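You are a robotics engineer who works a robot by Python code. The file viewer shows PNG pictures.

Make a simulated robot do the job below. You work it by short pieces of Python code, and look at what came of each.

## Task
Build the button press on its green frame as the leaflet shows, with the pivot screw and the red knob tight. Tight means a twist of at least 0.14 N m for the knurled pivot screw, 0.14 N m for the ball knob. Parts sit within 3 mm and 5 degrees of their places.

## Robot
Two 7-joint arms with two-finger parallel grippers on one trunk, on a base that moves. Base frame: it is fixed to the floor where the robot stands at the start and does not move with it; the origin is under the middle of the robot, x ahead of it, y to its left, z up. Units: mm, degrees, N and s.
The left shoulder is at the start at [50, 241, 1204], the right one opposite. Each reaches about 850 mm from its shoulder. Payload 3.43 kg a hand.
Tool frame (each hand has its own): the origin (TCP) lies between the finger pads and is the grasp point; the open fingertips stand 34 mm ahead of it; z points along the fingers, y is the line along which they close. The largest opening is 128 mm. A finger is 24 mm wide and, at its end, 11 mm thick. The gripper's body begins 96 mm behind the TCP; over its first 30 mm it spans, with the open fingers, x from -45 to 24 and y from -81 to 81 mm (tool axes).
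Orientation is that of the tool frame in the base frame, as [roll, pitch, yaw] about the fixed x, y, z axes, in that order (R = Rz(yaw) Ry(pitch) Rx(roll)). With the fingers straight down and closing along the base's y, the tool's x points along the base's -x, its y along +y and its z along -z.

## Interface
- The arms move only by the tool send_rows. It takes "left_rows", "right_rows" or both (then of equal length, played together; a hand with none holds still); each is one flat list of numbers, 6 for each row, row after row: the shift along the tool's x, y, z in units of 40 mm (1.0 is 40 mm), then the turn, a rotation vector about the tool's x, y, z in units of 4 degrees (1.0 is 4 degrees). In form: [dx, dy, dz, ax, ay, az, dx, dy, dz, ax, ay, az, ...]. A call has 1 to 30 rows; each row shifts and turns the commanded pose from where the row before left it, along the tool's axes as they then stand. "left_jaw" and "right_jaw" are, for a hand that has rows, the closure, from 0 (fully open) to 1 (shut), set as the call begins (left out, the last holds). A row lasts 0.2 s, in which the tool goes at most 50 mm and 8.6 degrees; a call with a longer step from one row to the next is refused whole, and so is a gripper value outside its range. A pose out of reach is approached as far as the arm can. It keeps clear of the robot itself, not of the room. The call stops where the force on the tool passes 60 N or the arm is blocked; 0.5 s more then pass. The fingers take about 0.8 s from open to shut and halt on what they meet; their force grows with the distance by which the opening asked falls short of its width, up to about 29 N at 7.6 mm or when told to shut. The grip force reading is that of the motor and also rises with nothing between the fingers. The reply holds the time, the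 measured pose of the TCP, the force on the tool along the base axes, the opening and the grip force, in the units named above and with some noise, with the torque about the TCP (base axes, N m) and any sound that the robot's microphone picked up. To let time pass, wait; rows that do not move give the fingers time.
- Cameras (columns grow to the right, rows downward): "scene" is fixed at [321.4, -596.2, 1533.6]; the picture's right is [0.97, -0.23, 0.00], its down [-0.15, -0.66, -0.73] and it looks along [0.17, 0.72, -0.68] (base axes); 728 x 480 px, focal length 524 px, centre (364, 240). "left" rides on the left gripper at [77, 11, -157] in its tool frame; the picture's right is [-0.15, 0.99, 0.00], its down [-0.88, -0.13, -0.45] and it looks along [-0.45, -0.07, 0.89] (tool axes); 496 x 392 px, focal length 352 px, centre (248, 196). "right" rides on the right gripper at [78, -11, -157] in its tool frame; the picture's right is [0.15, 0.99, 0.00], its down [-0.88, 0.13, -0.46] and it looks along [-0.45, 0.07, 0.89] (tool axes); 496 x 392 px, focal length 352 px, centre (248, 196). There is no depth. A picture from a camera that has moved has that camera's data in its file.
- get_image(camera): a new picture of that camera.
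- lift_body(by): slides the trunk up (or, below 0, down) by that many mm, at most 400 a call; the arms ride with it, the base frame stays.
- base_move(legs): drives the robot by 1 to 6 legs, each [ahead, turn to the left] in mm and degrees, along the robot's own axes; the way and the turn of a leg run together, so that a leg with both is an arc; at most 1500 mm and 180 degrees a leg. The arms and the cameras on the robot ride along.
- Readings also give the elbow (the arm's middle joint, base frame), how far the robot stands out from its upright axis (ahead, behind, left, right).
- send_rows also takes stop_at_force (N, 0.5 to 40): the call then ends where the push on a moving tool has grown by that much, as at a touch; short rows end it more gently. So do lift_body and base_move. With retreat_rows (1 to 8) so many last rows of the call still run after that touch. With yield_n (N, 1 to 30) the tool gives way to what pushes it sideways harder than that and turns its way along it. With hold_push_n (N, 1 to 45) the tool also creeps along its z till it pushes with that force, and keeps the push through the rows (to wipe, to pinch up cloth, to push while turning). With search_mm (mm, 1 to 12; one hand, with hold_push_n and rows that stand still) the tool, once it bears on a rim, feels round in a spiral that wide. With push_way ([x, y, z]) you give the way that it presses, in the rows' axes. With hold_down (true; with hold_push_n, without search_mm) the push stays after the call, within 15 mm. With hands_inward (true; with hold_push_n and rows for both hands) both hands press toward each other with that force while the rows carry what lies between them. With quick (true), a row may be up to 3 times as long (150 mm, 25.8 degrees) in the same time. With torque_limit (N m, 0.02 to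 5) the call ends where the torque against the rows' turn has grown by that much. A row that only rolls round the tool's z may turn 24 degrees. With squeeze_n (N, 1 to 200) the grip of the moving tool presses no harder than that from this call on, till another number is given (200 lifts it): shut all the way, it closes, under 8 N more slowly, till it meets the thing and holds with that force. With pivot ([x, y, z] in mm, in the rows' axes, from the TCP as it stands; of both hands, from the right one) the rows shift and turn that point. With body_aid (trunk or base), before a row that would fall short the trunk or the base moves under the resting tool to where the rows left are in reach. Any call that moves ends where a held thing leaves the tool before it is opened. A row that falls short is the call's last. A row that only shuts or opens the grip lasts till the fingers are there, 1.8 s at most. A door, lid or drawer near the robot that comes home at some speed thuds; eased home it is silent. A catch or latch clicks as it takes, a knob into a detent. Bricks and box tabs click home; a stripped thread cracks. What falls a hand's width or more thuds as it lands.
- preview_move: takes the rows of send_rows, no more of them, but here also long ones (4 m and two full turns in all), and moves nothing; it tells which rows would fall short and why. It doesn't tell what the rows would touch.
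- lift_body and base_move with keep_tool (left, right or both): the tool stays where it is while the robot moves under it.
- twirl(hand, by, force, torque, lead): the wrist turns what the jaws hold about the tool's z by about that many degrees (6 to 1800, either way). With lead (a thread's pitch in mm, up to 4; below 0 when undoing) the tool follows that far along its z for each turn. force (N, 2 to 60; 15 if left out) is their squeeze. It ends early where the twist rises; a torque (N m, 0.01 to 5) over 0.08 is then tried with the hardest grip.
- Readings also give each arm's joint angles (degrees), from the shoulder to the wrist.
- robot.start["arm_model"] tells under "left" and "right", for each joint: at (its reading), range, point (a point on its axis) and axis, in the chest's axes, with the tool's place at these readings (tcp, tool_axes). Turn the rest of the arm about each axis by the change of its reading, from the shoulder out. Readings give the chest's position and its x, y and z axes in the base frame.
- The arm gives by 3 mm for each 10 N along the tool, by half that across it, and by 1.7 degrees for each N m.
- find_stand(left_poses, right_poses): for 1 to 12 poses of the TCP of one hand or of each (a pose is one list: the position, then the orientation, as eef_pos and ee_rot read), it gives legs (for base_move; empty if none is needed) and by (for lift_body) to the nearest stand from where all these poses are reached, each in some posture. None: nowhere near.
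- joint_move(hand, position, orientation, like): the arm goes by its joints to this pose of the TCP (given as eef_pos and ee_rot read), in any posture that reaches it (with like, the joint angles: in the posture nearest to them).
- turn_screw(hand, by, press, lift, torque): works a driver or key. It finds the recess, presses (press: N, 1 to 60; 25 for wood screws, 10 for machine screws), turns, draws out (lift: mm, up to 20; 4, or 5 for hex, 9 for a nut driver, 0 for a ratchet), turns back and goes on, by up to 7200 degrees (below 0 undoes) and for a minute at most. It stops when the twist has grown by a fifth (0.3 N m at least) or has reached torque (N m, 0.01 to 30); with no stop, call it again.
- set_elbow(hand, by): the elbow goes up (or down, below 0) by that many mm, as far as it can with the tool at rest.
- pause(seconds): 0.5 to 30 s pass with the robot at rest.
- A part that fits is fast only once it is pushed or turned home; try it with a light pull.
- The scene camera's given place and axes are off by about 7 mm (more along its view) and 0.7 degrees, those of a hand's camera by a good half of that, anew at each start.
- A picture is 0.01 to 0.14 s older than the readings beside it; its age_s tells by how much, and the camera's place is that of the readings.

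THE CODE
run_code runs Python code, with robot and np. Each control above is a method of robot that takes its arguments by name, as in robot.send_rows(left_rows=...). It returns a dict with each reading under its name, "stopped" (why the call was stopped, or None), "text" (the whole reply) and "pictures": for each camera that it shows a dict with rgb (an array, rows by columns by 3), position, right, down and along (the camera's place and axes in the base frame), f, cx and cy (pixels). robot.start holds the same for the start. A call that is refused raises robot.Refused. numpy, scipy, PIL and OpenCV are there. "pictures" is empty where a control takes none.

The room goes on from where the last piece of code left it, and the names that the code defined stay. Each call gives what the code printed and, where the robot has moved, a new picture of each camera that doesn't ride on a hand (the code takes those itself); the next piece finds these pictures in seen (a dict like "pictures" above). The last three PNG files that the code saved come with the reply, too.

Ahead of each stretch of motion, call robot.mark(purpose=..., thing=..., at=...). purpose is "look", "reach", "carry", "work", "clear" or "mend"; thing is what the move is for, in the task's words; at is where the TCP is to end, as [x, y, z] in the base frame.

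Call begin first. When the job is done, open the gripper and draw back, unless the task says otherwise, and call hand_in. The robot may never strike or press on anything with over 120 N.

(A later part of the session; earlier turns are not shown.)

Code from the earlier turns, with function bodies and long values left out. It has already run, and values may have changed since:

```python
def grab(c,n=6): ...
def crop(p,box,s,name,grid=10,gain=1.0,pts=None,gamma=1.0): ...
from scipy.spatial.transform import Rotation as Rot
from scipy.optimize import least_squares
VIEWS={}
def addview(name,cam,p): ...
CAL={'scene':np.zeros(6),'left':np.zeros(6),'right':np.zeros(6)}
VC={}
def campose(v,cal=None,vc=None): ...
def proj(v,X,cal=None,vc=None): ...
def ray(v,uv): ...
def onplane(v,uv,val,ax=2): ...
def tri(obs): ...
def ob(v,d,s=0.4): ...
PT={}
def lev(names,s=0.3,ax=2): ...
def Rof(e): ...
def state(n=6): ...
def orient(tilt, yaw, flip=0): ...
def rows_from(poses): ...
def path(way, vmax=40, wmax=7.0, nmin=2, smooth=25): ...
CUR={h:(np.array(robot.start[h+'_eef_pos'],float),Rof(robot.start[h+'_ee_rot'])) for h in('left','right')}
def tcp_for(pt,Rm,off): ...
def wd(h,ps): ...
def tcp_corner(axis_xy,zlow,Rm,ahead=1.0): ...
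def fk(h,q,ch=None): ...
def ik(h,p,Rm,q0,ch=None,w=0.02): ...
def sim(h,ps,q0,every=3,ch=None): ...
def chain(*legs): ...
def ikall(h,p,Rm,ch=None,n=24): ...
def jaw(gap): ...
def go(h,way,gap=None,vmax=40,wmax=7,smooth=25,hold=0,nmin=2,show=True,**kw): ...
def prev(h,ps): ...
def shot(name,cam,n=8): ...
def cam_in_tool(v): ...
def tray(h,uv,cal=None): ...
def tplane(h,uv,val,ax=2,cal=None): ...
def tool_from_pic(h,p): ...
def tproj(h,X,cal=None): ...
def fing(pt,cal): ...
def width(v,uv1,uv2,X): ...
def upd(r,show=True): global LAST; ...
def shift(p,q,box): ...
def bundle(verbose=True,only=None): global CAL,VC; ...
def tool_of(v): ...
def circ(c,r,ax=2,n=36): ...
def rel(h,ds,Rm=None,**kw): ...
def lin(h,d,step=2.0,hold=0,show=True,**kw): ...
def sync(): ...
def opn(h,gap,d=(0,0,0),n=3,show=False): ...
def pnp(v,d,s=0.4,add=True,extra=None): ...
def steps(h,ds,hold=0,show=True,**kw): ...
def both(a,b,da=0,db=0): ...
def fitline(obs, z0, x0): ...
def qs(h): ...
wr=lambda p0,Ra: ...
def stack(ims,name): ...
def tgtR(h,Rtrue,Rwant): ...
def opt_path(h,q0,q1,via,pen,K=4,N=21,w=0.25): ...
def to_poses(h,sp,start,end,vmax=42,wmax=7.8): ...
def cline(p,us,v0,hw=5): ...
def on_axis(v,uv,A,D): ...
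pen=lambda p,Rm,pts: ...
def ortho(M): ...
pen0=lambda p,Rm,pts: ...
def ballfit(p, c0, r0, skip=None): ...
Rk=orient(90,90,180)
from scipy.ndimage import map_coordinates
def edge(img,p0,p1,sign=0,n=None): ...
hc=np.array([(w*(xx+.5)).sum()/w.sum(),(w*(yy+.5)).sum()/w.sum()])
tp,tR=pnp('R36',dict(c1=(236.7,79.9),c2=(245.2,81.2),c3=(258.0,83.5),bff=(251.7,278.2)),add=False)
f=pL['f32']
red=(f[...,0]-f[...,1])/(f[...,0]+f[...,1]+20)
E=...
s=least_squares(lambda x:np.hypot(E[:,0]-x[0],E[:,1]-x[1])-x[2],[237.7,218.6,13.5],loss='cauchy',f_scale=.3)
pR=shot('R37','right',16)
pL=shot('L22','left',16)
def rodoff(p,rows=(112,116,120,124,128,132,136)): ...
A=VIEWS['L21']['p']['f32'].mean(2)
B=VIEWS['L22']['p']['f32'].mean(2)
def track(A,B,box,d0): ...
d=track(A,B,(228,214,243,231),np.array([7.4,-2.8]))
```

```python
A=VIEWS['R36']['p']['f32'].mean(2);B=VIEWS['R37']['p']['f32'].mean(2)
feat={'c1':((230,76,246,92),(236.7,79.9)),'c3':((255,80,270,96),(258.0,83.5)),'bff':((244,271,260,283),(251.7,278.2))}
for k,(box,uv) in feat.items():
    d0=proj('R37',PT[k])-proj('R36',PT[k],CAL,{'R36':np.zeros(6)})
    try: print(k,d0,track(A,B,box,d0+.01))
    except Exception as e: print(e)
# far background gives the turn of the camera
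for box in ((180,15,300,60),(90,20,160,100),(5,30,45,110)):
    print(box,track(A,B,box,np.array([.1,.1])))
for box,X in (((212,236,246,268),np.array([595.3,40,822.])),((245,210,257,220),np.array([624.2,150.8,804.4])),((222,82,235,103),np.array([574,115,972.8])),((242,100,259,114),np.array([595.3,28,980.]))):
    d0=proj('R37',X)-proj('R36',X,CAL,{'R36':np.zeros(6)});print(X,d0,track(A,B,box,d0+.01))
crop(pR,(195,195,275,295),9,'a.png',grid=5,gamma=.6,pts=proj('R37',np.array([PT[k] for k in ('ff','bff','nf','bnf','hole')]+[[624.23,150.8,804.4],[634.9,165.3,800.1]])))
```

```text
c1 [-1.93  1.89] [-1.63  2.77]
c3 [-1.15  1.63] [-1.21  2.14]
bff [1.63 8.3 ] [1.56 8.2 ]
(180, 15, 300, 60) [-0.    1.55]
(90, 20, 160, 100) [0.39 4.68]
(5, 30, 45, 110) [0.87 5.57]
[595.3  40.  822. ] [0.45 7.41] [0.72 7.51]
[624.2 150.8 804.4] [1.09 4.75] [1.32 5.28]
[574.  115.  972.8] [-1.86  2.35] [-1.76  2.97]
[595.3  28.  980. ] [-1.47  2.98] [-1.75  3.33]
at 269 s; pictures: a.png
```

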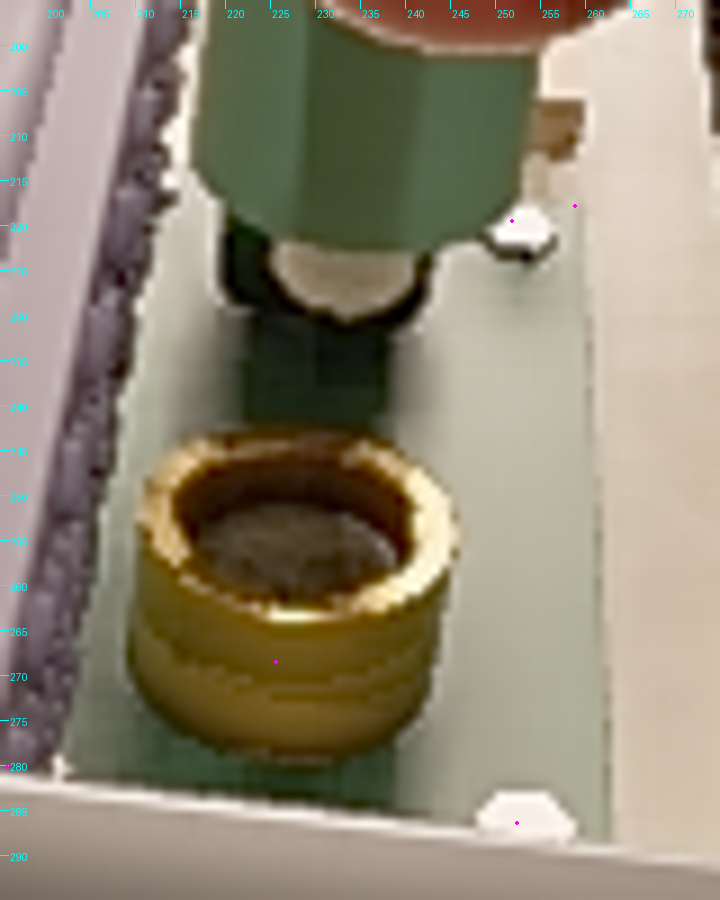

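```python
r=steps('right',[(-0.45,0.5,-1.4),(0,0.5,0)]+[(0,1.0,0)]*10,stop_at_force=4)
print(r['text'][:300])
pR=shot('R38','right',12); pL=shot('L23','left',12); VC['L23']=VC['L21']
crop(pR,(215,70,290,160),10,'a.png',grid=5,gamma=1.0,pts=tproj('right',[[0,0,z] for z in (60,80,100,120,140)]))
crop(pL,(226,194,278,234),19,'b.png',grid=5,gamma=.9,pts=proj('L23',np.array([[595.3,y,972.7] for y in (-88,-74,-70.6,-62.5,-50,-40)])))
```

```text
t 271.3 stopped stopped in row 12 (right hand): the force on the tool changed by as much as was asked; the commanded pose now lies on the row's line, as far along as the tool got chest [0.4, 0.6, 1084.5] [1.1, -1.8, -0.1]
left [ 449.01   92.9  1028.89] [449.6, 93.0, 1028.9] [-179.9, 45.0, 134.7] F [0.0, 1.1, 0.6] T [-0.02, 0.01, 0.02] gap 39.6 0.0 q [ 129.   55. -109.  128.   93.  -47.   32.]
right [ 596.01 -102.37  971.21] [595.0, -101.8, 971.0] [-68.3, -89.7, -21.7] F [0.4, -0.1, 1.6] T [-0.01, -0.01, -0.05] gap 29.3 29.5 q [ 63.  31. -52.  52. -32.  77. -87.]
["right joints allow a turn about the tool's z of: [280.0, -90.0]", "stopped in row 12 (right hand): the force on the tool changed by as much as was asked; the commanded pose now lies on the row's line, as far along as the tool got"]
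moved [-0.5  5.8 -1.9]
time_s: 271.3
left_eef_pos: [449.6, 93.0, 1028.9]
left_ee_rot: [-179.9, 45.0, 134.7]
left_wrist_force: [0.0, 1.1, 0.6]
left_ft_torque: [-0.02, 0.01, 0.02]
left_finger_gap: 39.6
left_grip_force: 0.0
left_joint angles: [128.7, 55.1, -109.3, 127.9, 92.6, -47.2, 32.5]
left_elbow: [205.6, 484.4, 1200.1]
at 271 s; pictures: scene, a.png, b.png
```

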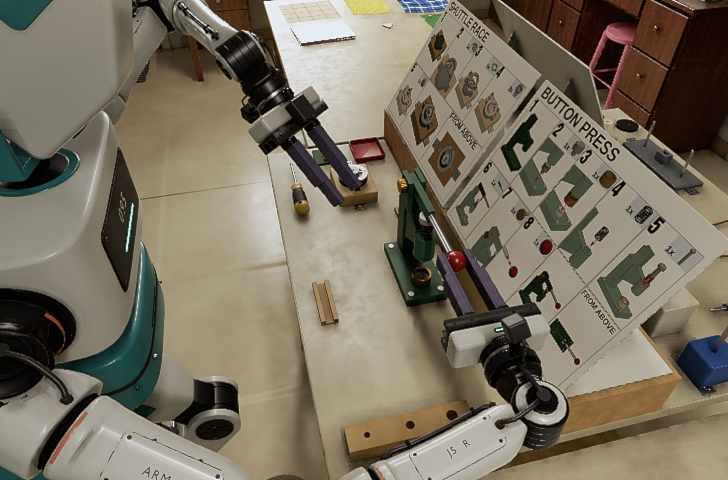

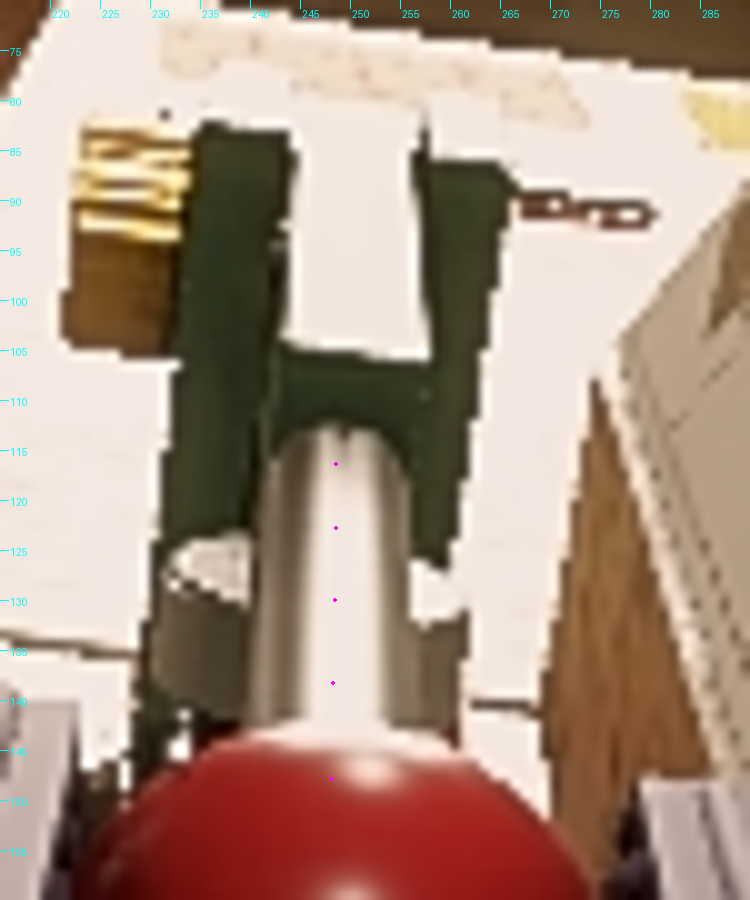

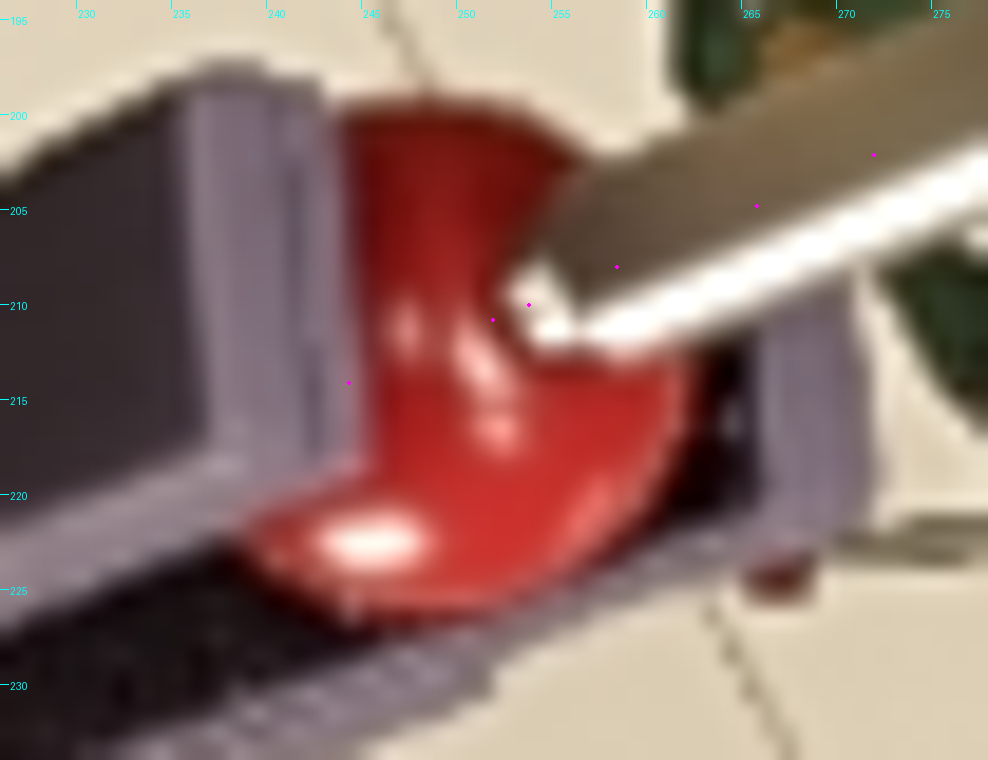

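```python
robot.mark(purpose='work',thing='red knob',at=[595.3,-97,972.5])
def rollang(h='right'):
    return np.degrees(Rot.from_matrix(Rk.T@CUR[h][1]).as_rotvec())
rows=[0.]*6*2+[0.4/40,0,0,0,0,6/4]+[0,0,0,0,0,11.5/4]*6
r=upd(robot.send_rows(right_rows=rows,hold_push_n=6,torque_limit=0.15),True)
print(rollang())
print([l for l in r['text'].split('\n') if not l.startswith(('left_','right_','chest','robot','stands','trunk'))])
pR=shot('R39','right',8); pL=shot('L24','left',12); VC['L24']=VC['L21']
crop(pR,(0,0,496,392),2,'a.png',grid=50,gamma=1.0)
crop(pL,(226,184,288,238),16,'b.png',grid=5,gamma=.9,pts=proj('L24',np.array([[595.3,y,972.7] for y in (-88,-74,-70.6,-62.5,-50,-40)])))
```

```text
t 273.6 stopped None chest [0.4, 0.1, 1084.5] [1.1, -1.8, -0.1]
left [ 449.06   92.41 1028.91] [449.6, 92.5, 1028.9] [-179.9, 45.0, 134.7] F [-0.2, 0.5, 0.7] T [-0.02, -0.01, 0.02] gap 39.6 0.1 q [ 129.   55. -109.  128.   93.  -47.   32.]
right [ 596.27 -101.62  971.99] [595.5, -101.5, 971.4] [-90.0, -14.6, -0.1] F [-0.5, -6.2, -0.6] T [0.07, -0.02, 0.04] gap 29.3 29.1 q [ 67.  33. -63.  52. -23.  75. -16.]
["right joints allow a turn about the tool's z of: [210.0, -170.0]"]
[-0.18  0.14 75.19]
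['time_s: 273.6', "right joints allow a turn about the tool's z of: [210.0, -170.0]"]
at 274 s; pictures: scene, a.png, b.png
```

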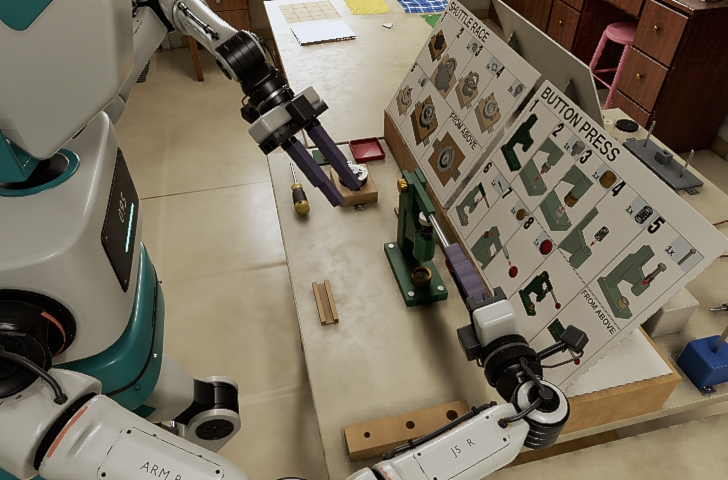

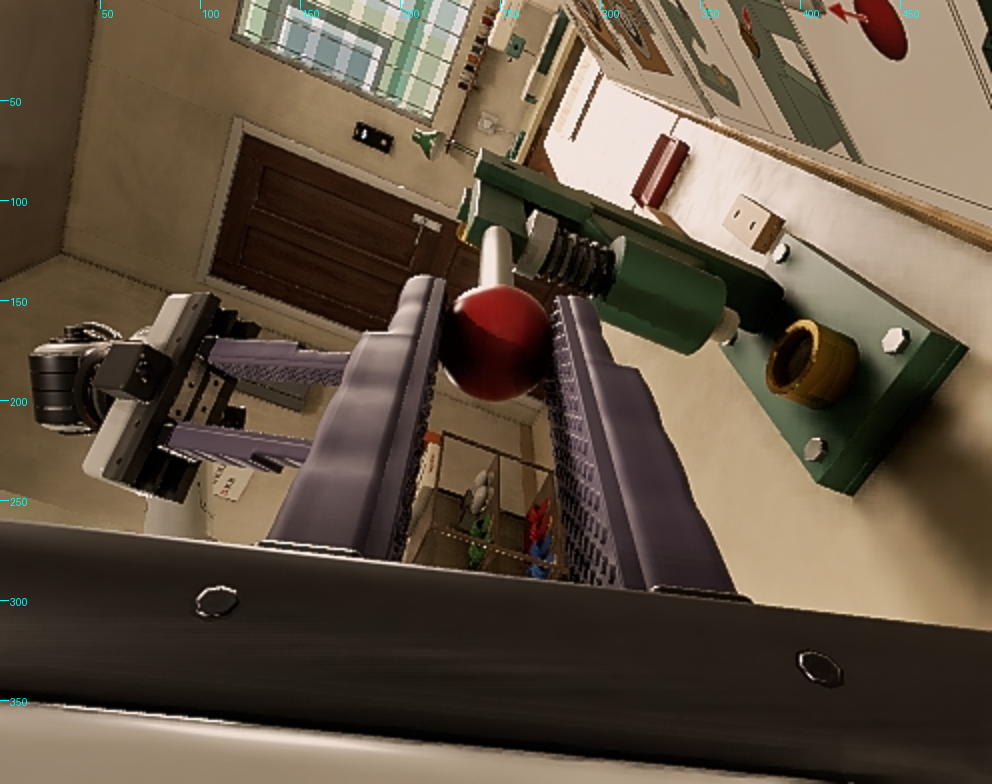

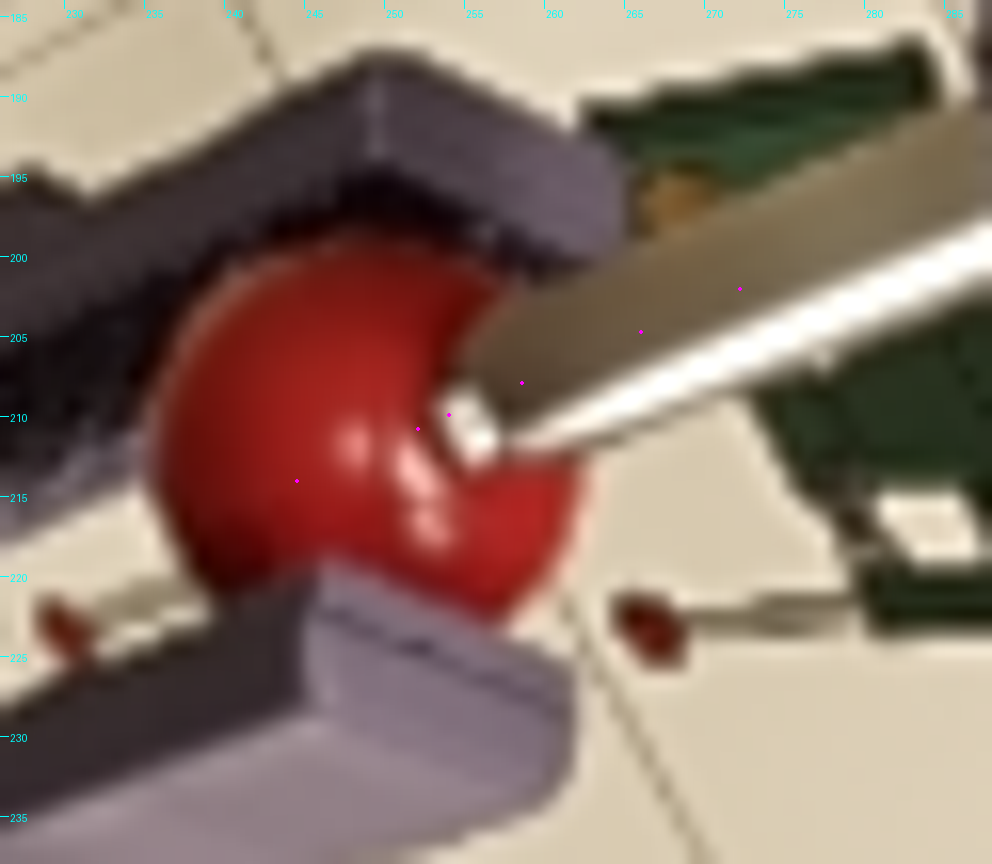

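```python
r=steps('right',[(0,-1.8,0),(0,-1.7,0)],hold=4)
print(rollang())
```

```text
t 274.8 stopped None chest [0.4, 0.6, 1084.5] [1.1, -1.8, -0.1]
left [ 449.11   92.89 1028.9 ] [449.7, 93.0, 1028.9] [-179.9, 45.0, 134.7] F [-0.02, -0.28, 0.26] T [-0.02, -0.01, 0.03] gap 39.6 0.1 q [ 129.   55. -109.  128.   93.  -47.   32.]
right [ 595.73 -101.6   972.09] [594.9, -101.5, 971.5] [-90.1, -14.6, 0.0] F [0.38, -0.36, -0.13] T [-0.04, -0.01, -0.04] gap 29.3 28.8 q [ 67.  34. -63.  53. -23.  75. -16.]
["right joints allow a turn about the tool's z of: [210.0, -170.0]"]
moved [-0.6  0.   0.1]
[-0.2   0.06 75.19]
at 275 s; pictures: scene
```

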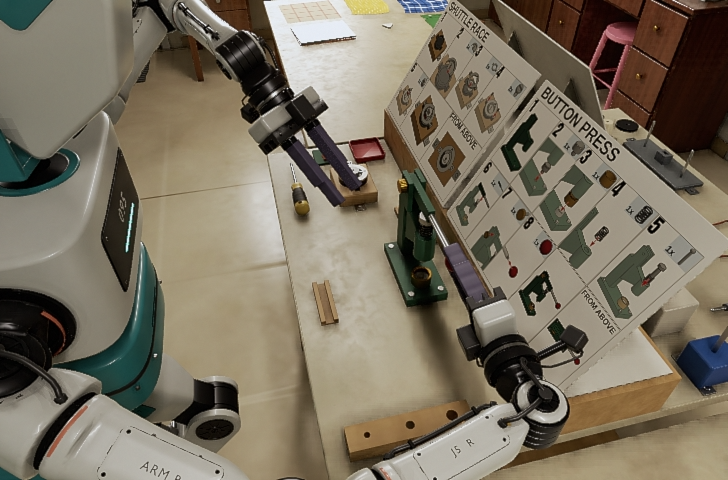

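```python
r=steps('right',[(0,-1.6,0)],hold=4)
pL=shot('L25','left',12); VC['L25']=VC['L21']
A=VIEWS['L24']['p']['f32'].mean(2);B=pL['f32'].mean(2)
print('ball',track(A,B,(234,203,252,219),np.array([.1,.1])),'rod',track(A,B,(254,200,285,214),np.array([.1,.1])),'static',track(A,B,(262,220,284,228),np.array([.1,.1])))
crop(pL,(226,184,288,238),16,'b.png',grid=5,gamma=.9)
```

```text
t 275.9 stopped None chest [0.4, 0.7, 1084.5] [1.1, -1.8, -0.1]
left [ 449.1    92.94 1028.9 ] [449.7, 93.0, 1028.9] [179.9, 45.1, 134.7] F [0.0, 0.04, -0.34] T [0.04, -0.02, 0.02] gap 39.6 0.1 q [ 129.   55. -109.  128.   93.  -47.   32.]
right [ 595.48 -103.58  971.08] [594.8, -104.6, 971.6] [-90.1, -14.7, 0.1] F [-0.22, 0.77, -0.19] T [-0.01, -0.02, 0.05] gap 29.3 29.6 q [ 67.  33. -63.  52. -23.  76. -16.]
["right joints allow a turn about the tool's z of: [210.0, -170.0]"]
moved [-0.1 -3.1  0.1]
ball [-0.69  0.29] rod [-0.55  0.21] static [-0.22  0.  ]
at 276 s; pictures: scene, b.png
```

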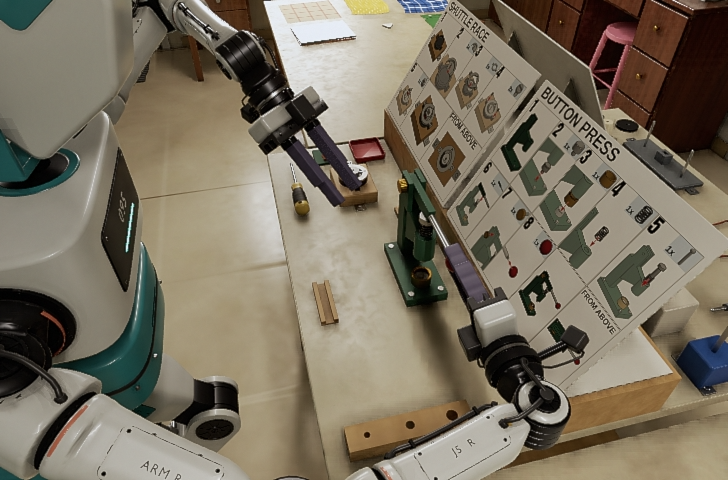

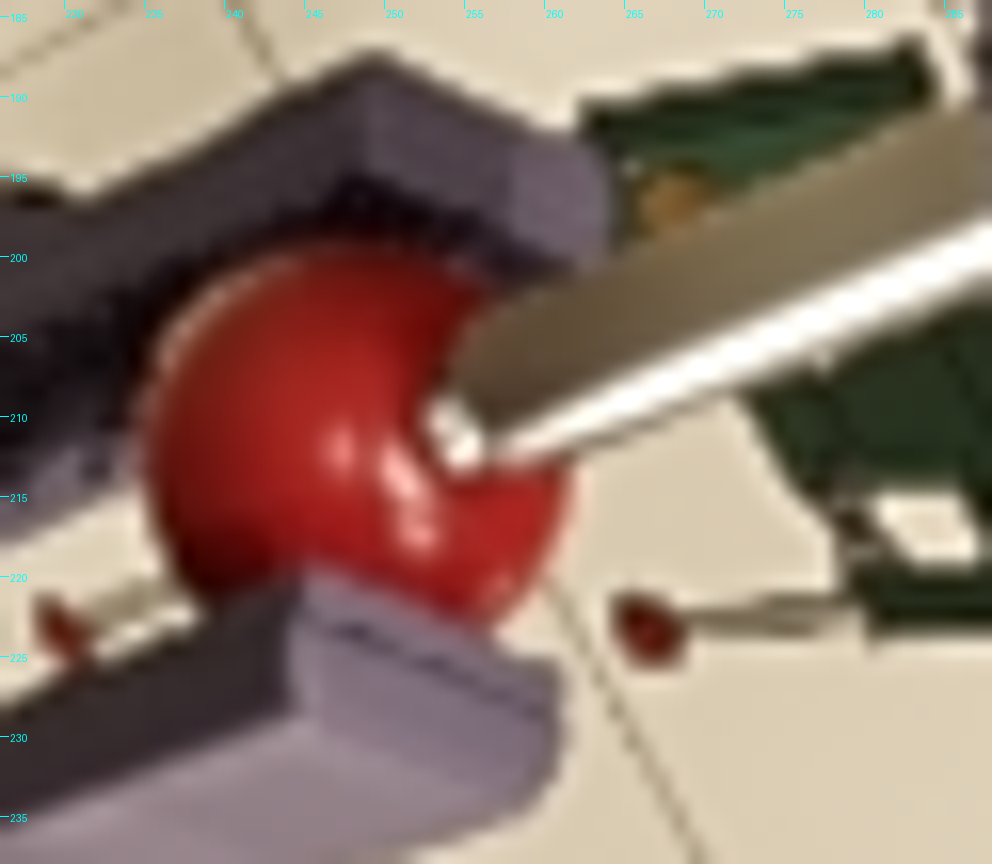

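```python
r=steps('right',[(0,-1.5,0)],hold=5)
pL=shot('L26','left',16); VC['L26']=VC['L21']
A=VIEWS['L25']['p']['f32'].mean(2);B=pL['f32'].mean(2)
print('ball',track(A,B,(234,203,250,219),np.array([.1,.1])),'rod',track(A,B,(254,200,285,214),np.array([.1,.1])),'static',track(A,B,(262,220,284,228),np.array([.1,.1])),'finger',track(A,B,(238,222,264,238),np.array([.1,.1])))
crop(pL,(226,184,288,238),16,'b.png',grid=5,gamma=.9)
```

```text
t 277.2 stopped None chest [0.4, 1.0, 1084.5] [1.1, -1.8, -0.1]
left [ 449.1    93.23 1028.82] [449.7, 93.3, 1028.8] [179.9, 45.1, 134.7] F [-0.13, 0.02, 0.21] T [0.04, 0.01, -0.02] gap 39.6 0.1 q [ 129.   55. -109.  128.   93.  -47.   32.]
right [ 595.31 -103.66  971.12] [594.6, -104.7, 971.6] [-90.1, -14.7, 0.1] F [-0.28, 4.11, -0.01] T [-0.01, -0.02, -0.04] gap 29.3 29.1 q [ 67.  33. -63.  52. -23.  75. -16.]
["right joints allow a turn about the tool's z of: [210.0, -170.0]"]
moved [-0.2 -0.1  0. ]
ball [-0.36  0.25] rod [-0.21  0.03] static [-0.12  0.03] finger [-0.26  0.06]
at 277 s; pictures: scene, b.png
```

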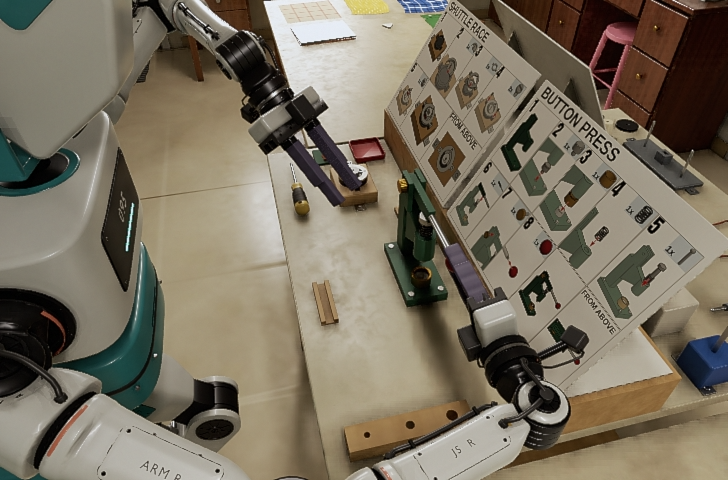

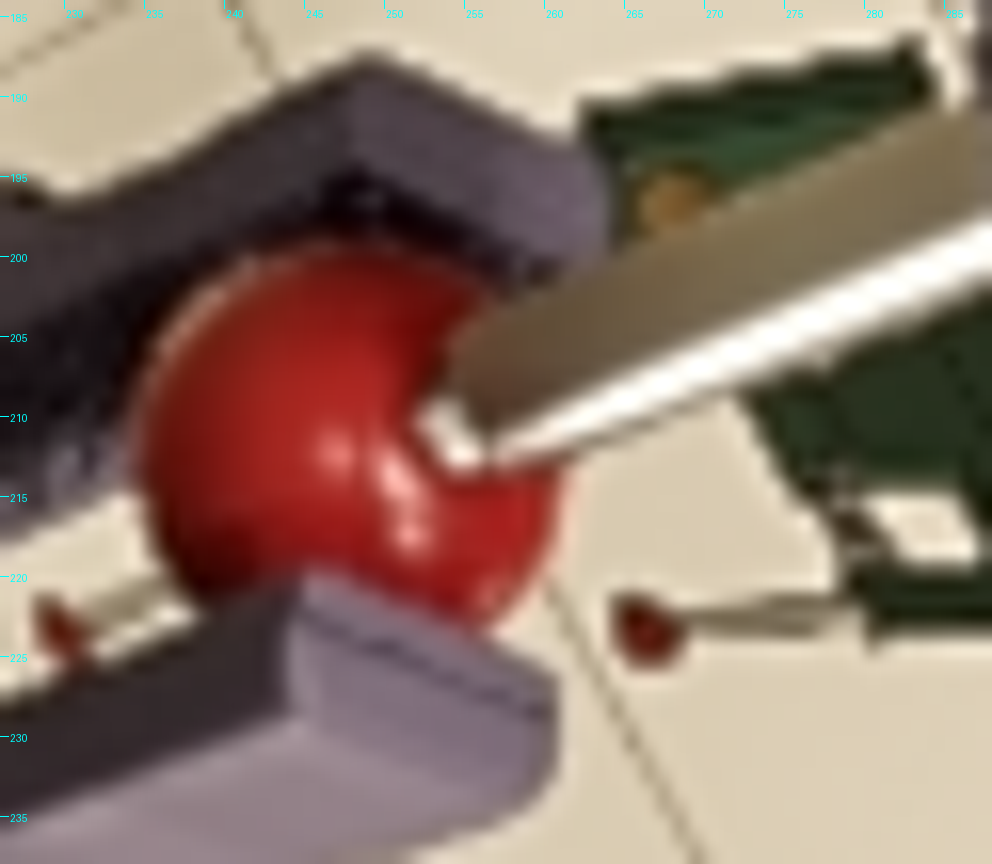

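```python
def brief(r,tag):
    print(tag,'t',r['time_s'],'roll',round(rollang()[2],1),'p',r['right_eef_pos'],'F',r['right_wrist_force'],'T',r['right_ft_torque'],'gap',r['right_finger_gap'],r['right_grip_force'],r['stopped'])
def rollrows(degs,d0=None):
    rows=[]
    for i,a in enumerate(degs):
        s=[0.,0.,0.] if (d0 is None or i>0) else list(map(float,CUR['right'][1].T@np.array(d0,float)/40))
        rows+=s+[0.,0.,float(a)/4]
    return rows
PROF=np.array([8,19,23.5,23.5,23.5,23.5,22,12,5.])/160
r=steps('right',[(0,2.3,0)],hold=1,show=False); brief(r,'relax')
r=upd(robot.send_rows(right_rows=[0.]*6,right_jaw=jaw(42)),False); brief(r,'open')
assert r['right_finger_gap']>37
r=upd(robot.send_rows(right_rows=rollrows(-160*PROF,(0,0.3,0.3))),False); brief(r,'back')
pR=shot('R40','right',8); pL=shot('L27','left',12); VC['L27']=VC['L21']
crop(pR,(190,80,310,220),7,'a.png',grid=10,gamma=.8,pts=tproj('right',[[0,0,z] for z in (21.8,60,80,100,120,140)]))
crop(pL,(226,184,288,238),16,'b.png',grid=5,gamma=.9)
```

```text
moved [0. 0. 0.]
relax t 277.7 roll 75.2 p [594.6, -104.7, 971.6] F [-0.3, 0.6, 0.1] T [-0.02, 0.0, 0.01] gap 29.3 28.9 None
open t 278.5 roll 75.2 p [594.7, -104.7, 971.7] F [-0.2, -0.6, 0.9] T [-0.02, -0.01, -0.03] gap 42.7 0.1 None
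back t 280.7 roll -84.9 p [594.7, -101.5, 973.5] F [0.2, 0.1, 0.6] T [0.0, 0.0, 0.01] gap 42.7 0.1 None
at 281 s; pictures: scene, a.png, b.png
```

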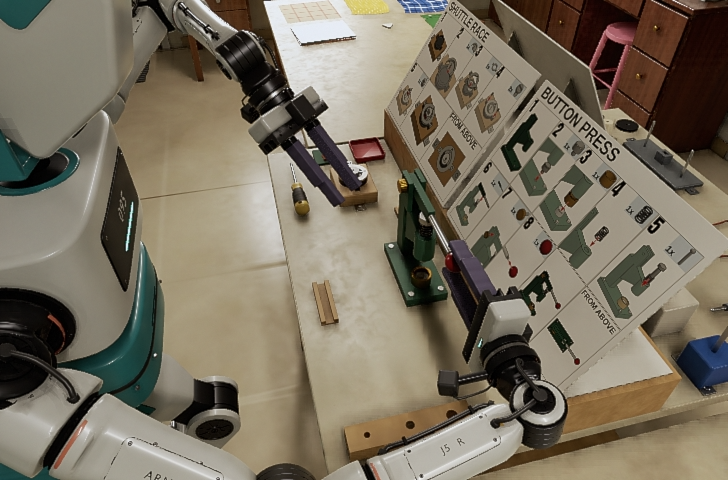

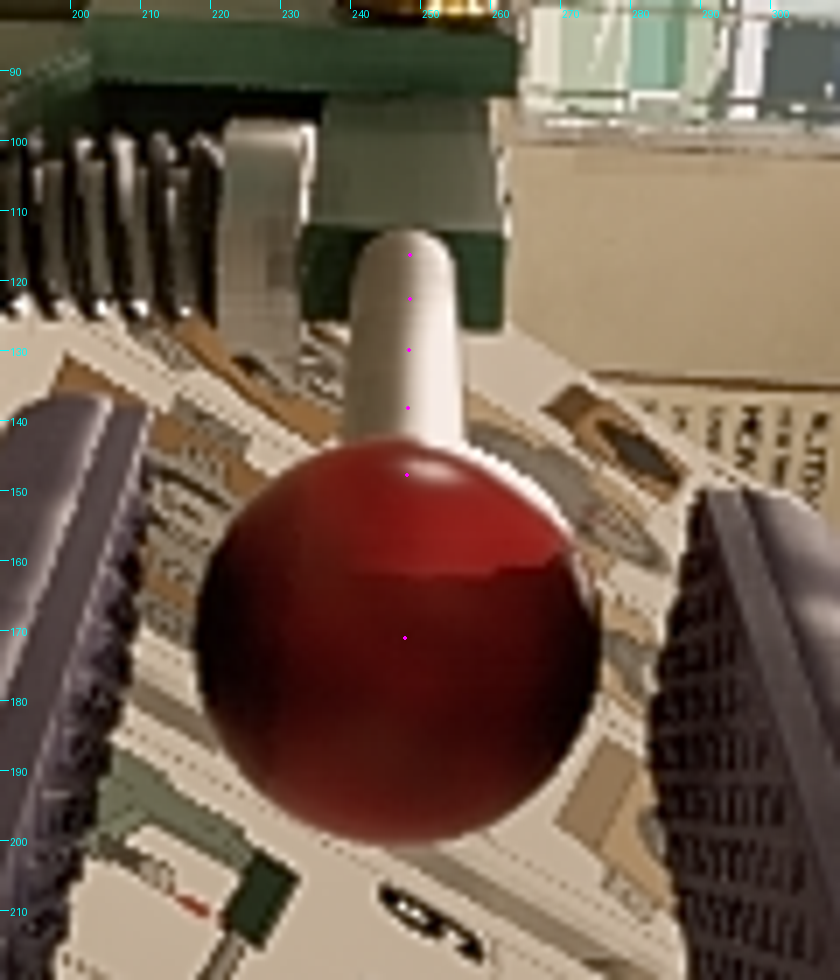

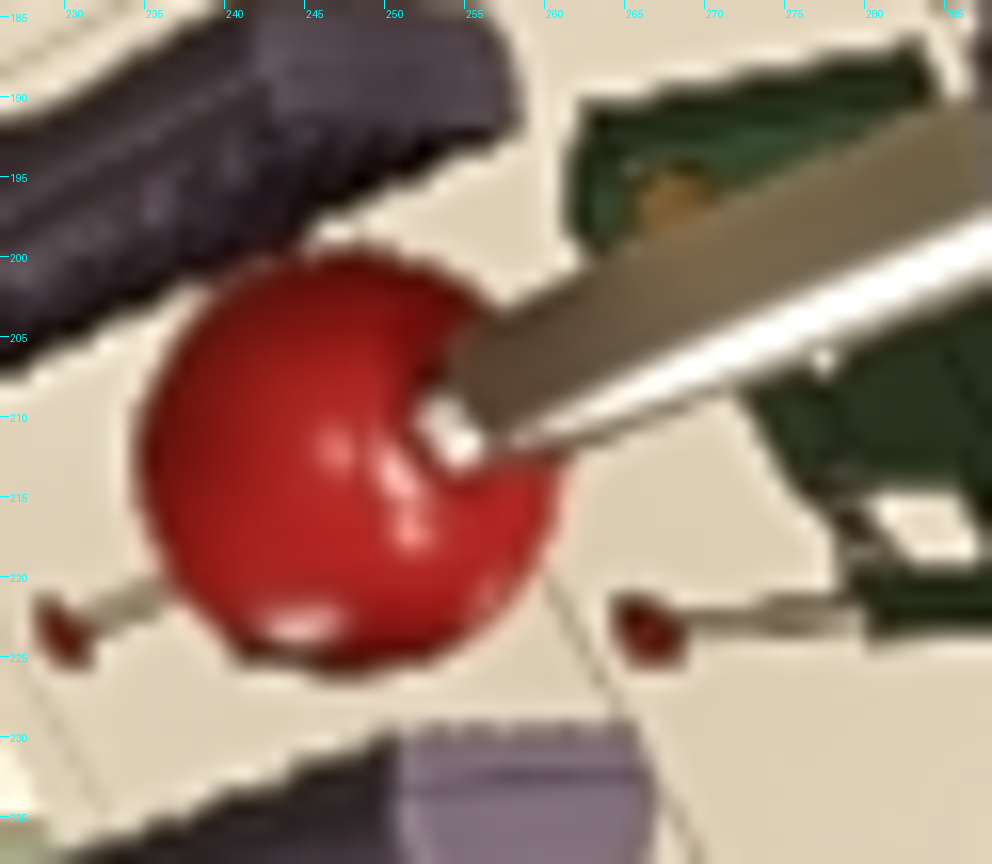

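```python
def grip(sq=12):
    r=upd(robot.send_rows(right_rows=[0.]*6,right_jaw=1.0,squeeze_n=sq),False); brief(r,'shut'); return r
def turn(to=75,tl=0.1):
    a=to-rollang()[2]
    r=upd(robot.send_rows(right_rows=rollrows(a*PROF),torque_limit=tl),False); brief(r,'turn'); return r
def back(to=-85,adv=0.5,d=(0,0,0)):
    r=upd(robot.send_rows(right_rows=[0.]*6,right_jaw=jaw(41)),False)
    assert r['right_finger_gap']>37, r['right_finger_gap']
    a=to-rollang()[2]
    r=upd(robot.send_rows(right_rows=rollrows(a*PROF,np.array(d,float)+[0,adv,0])),False); brief(r,'back'); return r
def ballpos():
    p=grab('right',6); f=p['f32'];red=(f[...,0]-f[...,1])/(f[...,0]+f[...,1]+20)
    E=np.array([edge(red,(248+23*np.cos(a),171.2+23*np.sin(a)),(248+35*np.cos(a),171.2+35*np.sin(a)),-1) for a in np.radians(np.r_[30:150:6,205:290:6])])
    s=least_squares(lambda x:np.hypot(E[:,0]-x[0],E[:,1]-x[1])-x[2],[248,171,29],loss='cauchy',f_scale=.3)
    return s.x,tplane('right',s.x[:2],0,0)
def ballL():
    p=grab('left',8);B=p['f32'].mean(2);A=VIEWS['L27']['p']['f32'].mean(2)
    return track(A,B,(233,203,252,220),np.array([.1,.1])),p
print(ballpos())
tot=75
for k in range(2):
    r=grip()
    if r['right_finger_gap']>34: break
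    a0=rollang()[2]; r=turn(); tot+=rollang()[2]-a0
    if r['stopped']: break
    r=back(); print('   ',ballpos(),ballL()[0])
print(tot)
d,pL=ballL()
crop(pL,(226,184,288,238),16,'b.png',grid=5,gamma=.9)
```

```text
(array([246.77, 171.77,  28.72]), array([ 0.  , -0.6 , 20.72]))
shut t 281.9 roll -84.8 p [595.7, -102.7, 972.7] F [1.0, -0.7, 0.3] T [-0.01, 0.01, 0.01] gap 30.1 10.9 None
turn t 284.1 roll 75.3 p [595.6, -102.1, 972.2] F [-0.2, 1.6, -0.1] T [0.04, -0.03, 0.07] gap 30.1 11.1 None
back t 287.0 roll -85.8 p [596.2, -101.7, 972.0] F [0.2, -0.8, 0.3] T [-0.01, 0.0, -0.01] gap 41.0 0.0 None
    (array([247.82, 169.45,  28.61]), array([ 0.  , -0.05, 24.18])) [0.04 0.16]
shut t 288.4 roll -85.0 p [596.1, -101.6, 971.8] F [-0.5, -0.4, 0.2] T [0.01, -0.04, -0.01] gap 30.2 10.7 None
turn t 290.6 roll 74.8 p [594.2, -101.0, 971.5] F [-0.1, 0.8, 0.1] T [-0.01, -0.02, -0.02] gap 30.2 10.3 None
back t 293.5 roll -85.5 p [594.5, -101.3, 972.2] F [-0.1, -0.2, -0.1] T [0.03, 0.0, -0.03] gap 41.4 0.1 None
    (array([247.36, 171.48,  28.67]), array([ 0.  , -0.28, 21.24])) [ 0.62 -0.26]
394.94713722522926
at 294 s; pictures: scene, b.png
```

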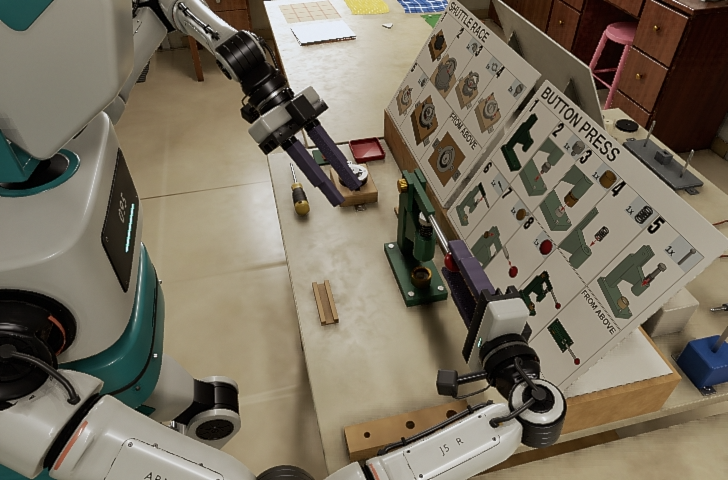

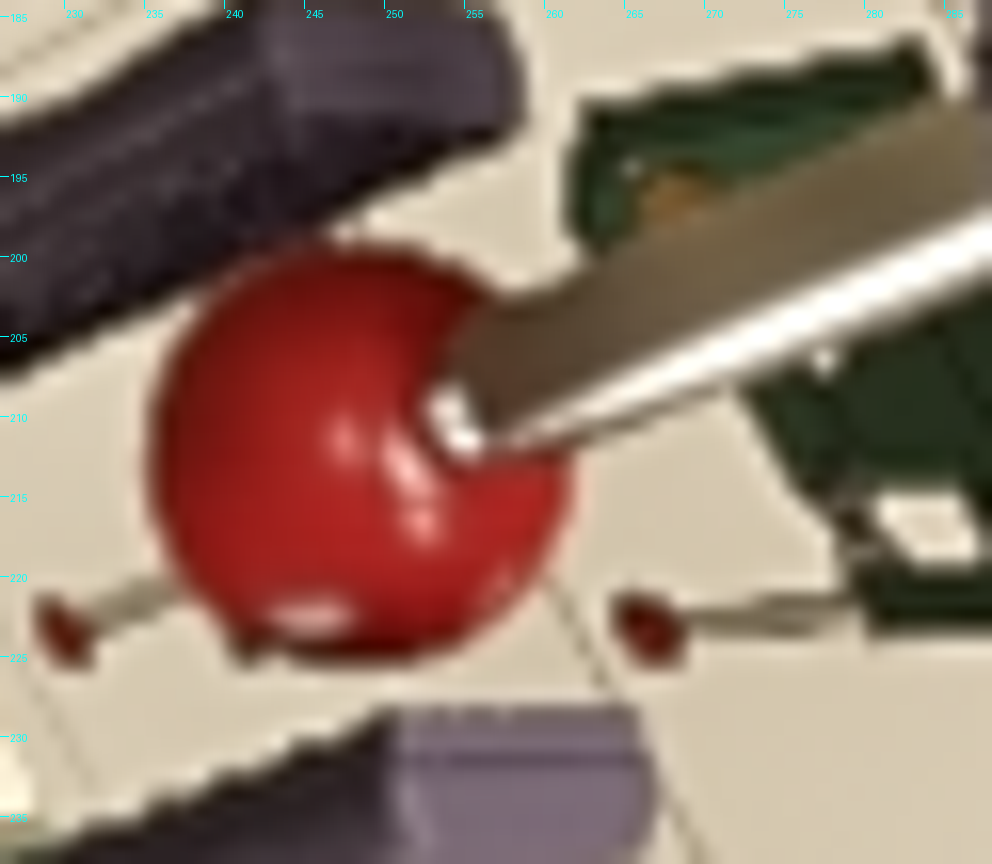

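```python
for k in range(9):
    r=grip()
    if r['right_finger_gap']>34: break
    a0=rollang()[2]; r=turn(); tot+=rollang()[2]-a0
    if r['stopped'] or abs(r['right_ft_torque'][1])>0.09: break
    r=back(adv=0.55); bp=ballpos(); print('   ',bp[1],ballL()[0])
    if abs(bp[1][1])>2: break
print(tot)
d,pL=ballL();print(d)
crop(pL,(226,184,288,238),16,'b.png',grid=5,gamma=.9)
```

```text
shut t 294.7 roll -85.2 p [594.7, -103.3, 972.1] F [0.4, -0.2, 0.6] T [0.0, -0.02, -0.02] gap 30.2 9.9 None
turn t 296.9 roll 75.0 p [594.8, -103.3, 972.3] F [0.5, 0.9, 0.3] T [0.07, -0.06, -0.04] gap 30.2 10.8 None
back t 299.9 roll -85.3 p [597.5, -101.0, 970.5] F [0.3, 0.3, 0.1] T [0.01, 0.01, 0.02] gap 41.2 0.1 None
    [ 0.    0.44 23.49] [ 0.35 -0.48]
shut t 301.1 roll -85.4 p [597.5, -101.1, 971.0] F [-1.0, -0.1, -0.7] T [-0.02, 0.0, -0.05] gap 30.5 10.3 None
turn t 303.3 roll 75.3 p [594.9, -100.2, 971.8] F [0.0, 2.2, -0.5] T [-0.12, -0.04, -0.02] gap 30.5 10.0 None
back t 306.7 roll -84.9 p [595.4, -99.1, 971.7] F [-0.3, -0.9, 0.5] T [-0.03, -0.02, -0.02] gap 41.5 0.0 None
    [ 0.   -0.38 22.28] [ 1.08 -0.42]
shut t 307.9 roll -84.8 p [595.4, -99.0, 971.6] F [-0.1, -0.4, -0.1] T [0.03, -0.02, 0.03] gap 30.3 10.0 None
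turn t 310.2 roll 75.1 p [595.9, -99.4, 971.3] F [0.4, 0.7, 0.3] T [-0.02, -0.01, -0.03] gap 30.3 10.0 None
back t 313.1 roll -85.5 p [596.1, -99.1, 971.3] F [-0.4, 0.4, -0.7] T [0.03, 0.02, -0.02] gap 41.4 0.1 None
    [ 0.   -0.37 21.53] [ 1.68 -0.41]
shut t 314.3 roll -84.9 p [596.0, -99.4, 971.0] F [-0.2, -0.8, 0.2] T [0.01, -0.01, 0.01] gap 30.2 10.3 None
turn t 316.6 roll 74.9 p [595.6, -99.2, 971.4] F [0.6, 1.7, 1.4] T [-0.01, -0.02, -0.01] gap 30.2 10.4 None
back t 319.7 roll -84.8 p [594.5, -100.1, 970.9] F [-0.4, 0.3, -0.6] T [0.01, 0.01, 0.01] gap 41.3 0.1 None
    [ 0.    0.39 23.27] [ 1.37 -0.85]
shut t 320.8 roll -84.9 p [595.7, -100.4, 971.4] F [-0.4, -0.1, 0.9] T [-0.04, 0.0, 0.01] gap 30.0 10.4 None
turn t 322.9 roll 74.9 p [594.3, -98.4, 972.9] F [-0.6, 0.7, 0.4] T [-0.01, -0.07, 0.0] gap 30.0 10.0 None
back t 326.0 roll -85.1 p [594.5, -99.2, 973.6] F [-0.1, -0.4, 0.2] T [0.01, 0.03, 0.02] gap 41.1 0.0 None
    [ 0.   -0.65 24.03] [ 1.56 -0.49]
shut t 327.1 roll -85.0 p [593.8, -98.8, 972.5] F [0.0, -0.2, 0.4] T [-0.03, -0.03, 0.02] gap 29.6 10.2 None
turn t 329.2 roll 74.9 p [593.9, -98.8, 972.0] F [-0.6, 0.3, 0.1] T [-0.08, -0.01, -0.01] gap 29.6 9.7 None
back t 332.2 roll -85.1 p [593.9, -99.2, 972.1] F [-0.3, -1.0, 0.2] T [0.0, -0.01, 0.02] gap 41.0 0.0 None
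    [ 0.   -0.29 20.88] [ 2.63 -0.92]
shut t 333.4 roll -85.0 p [593.9, -99.0, 972.3] F [0.2, 0.2, -0.4] T [0.01, 0.01, -0.02] gap 29.9 10.3 None
turn t 335.2 roll 19.2 p [594.1, -98.6, 972.6] F [-0.3, -0.2, 0.4] T [0.02, 0.12, 0.0] gap 29.9 9.9 stopped in row 7 (right hand): the torque grew by the amount asked; the commanded pose is now the measured one
1459.5367902990447
[-0.48 -0.54]
at 335 s; pictures: scene, b.png
```

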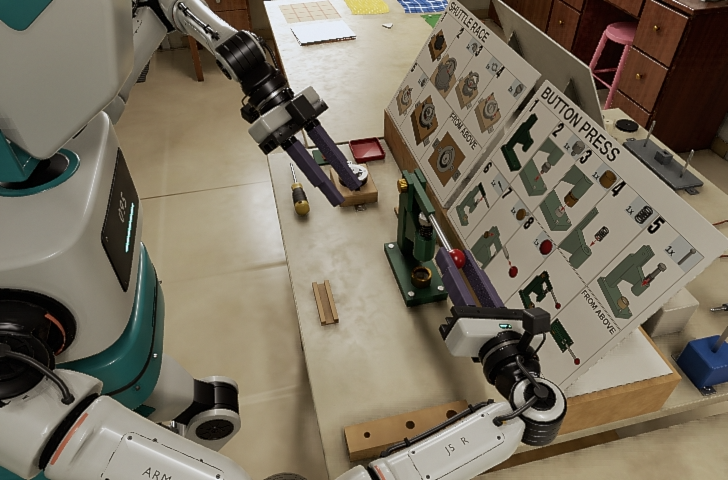

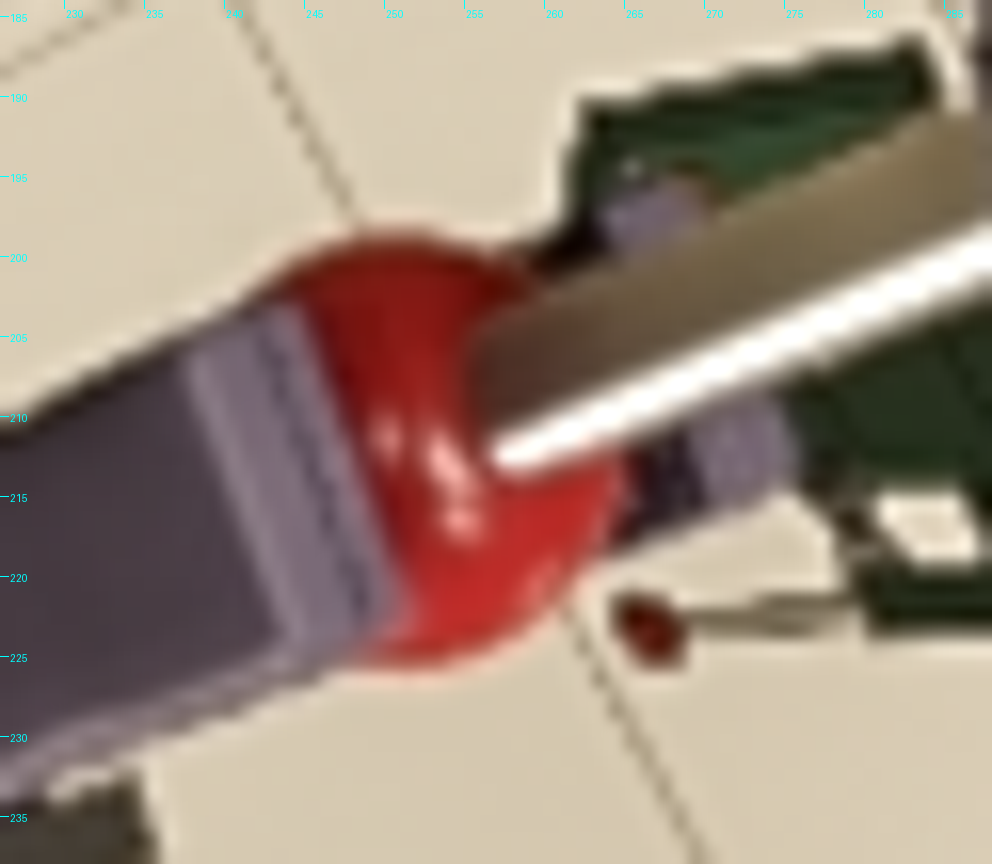

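```python
r=upd(robot.send_rows(right_rows=[0.]*6*4,right_jaw=1.0,squeeze_n=200),False); brief(r,'firm')
print([l for l in r['text'].split('\n') if 'mean' in l or 'torque' in l])
r=upd(robot.pause(seconds=0.5),False); brief(r,'pause')
print([l for l in r['text'].split('\n') if 'mean' in l or 'torque' in l])
```

```text
firm t 336.0 roll 19.1 p [594.0, -98.6, 972.7] F [-0.9, -0.2, -0.1] T [0.08, 0.13, 0.03] gap 29.5 28.0 None
['left_mean force: [0.25, -0.16, 0.34]', 'left_ft_torque: [0.01, 0.0, 0.01]', 'right_mean force: [-0.79, 0.28, 0.24]', 'right_ft_torque: [0.08, 0.13, 0.03]']
pause t 336.5 roll 19.1 p [594.0, -98.6, 972.7] F [-0.9, 0.3, 0.6] T [0.03, 0.13, 0.04] gap 29.5 27.5 None
['left_mean force: [-0.48, -0.35, 0.16]', 'left_ft_torque: [0.0, -0.01, -0.03]', 'right_mean force: [-0.35, 0.11, 0.12]', 'right_ft_torque: [0.03, 0.13, 0.04]']
at 337 s; pictures: scene
```

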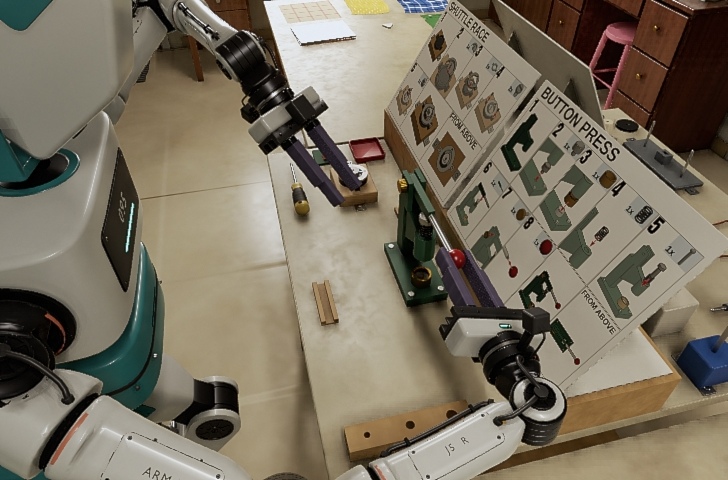

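```python
r=upd(robot.send_rows(right_rows=rollrows([1.]*4)+[0.]*6,torque_limit=0.3),False); brief(r,'tight')
```

```text
tight t 338.0 roll 22.9 p [593.6, -98.5, 972.9] F [-0.3, -0.2, 0.1] T [-0.11, 0.01, -0.05] gap 29.5 28.0 None
at 338 s; pictures: scene
```

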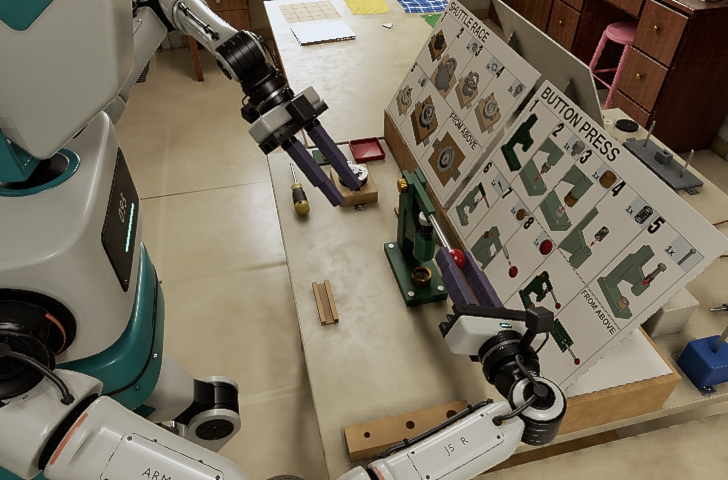

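```python
r=upd(robot.send_rows(right_rows=rollrows([1.5]*29),torque_limit=0.22),False); brief(r,'tight')
```

```text
tight t 339.4 roll 27.7 p [596.3, -96.0, 972.8] F [-0.9, -0.3, 0.3] T [0.03, 0.0, 0.01] gap 29.5 28.0 stopped in row 5 (right hand): the torque grew by the amount asked; the commanded pose is now the measured one
at 339 s; pictures: scene
```

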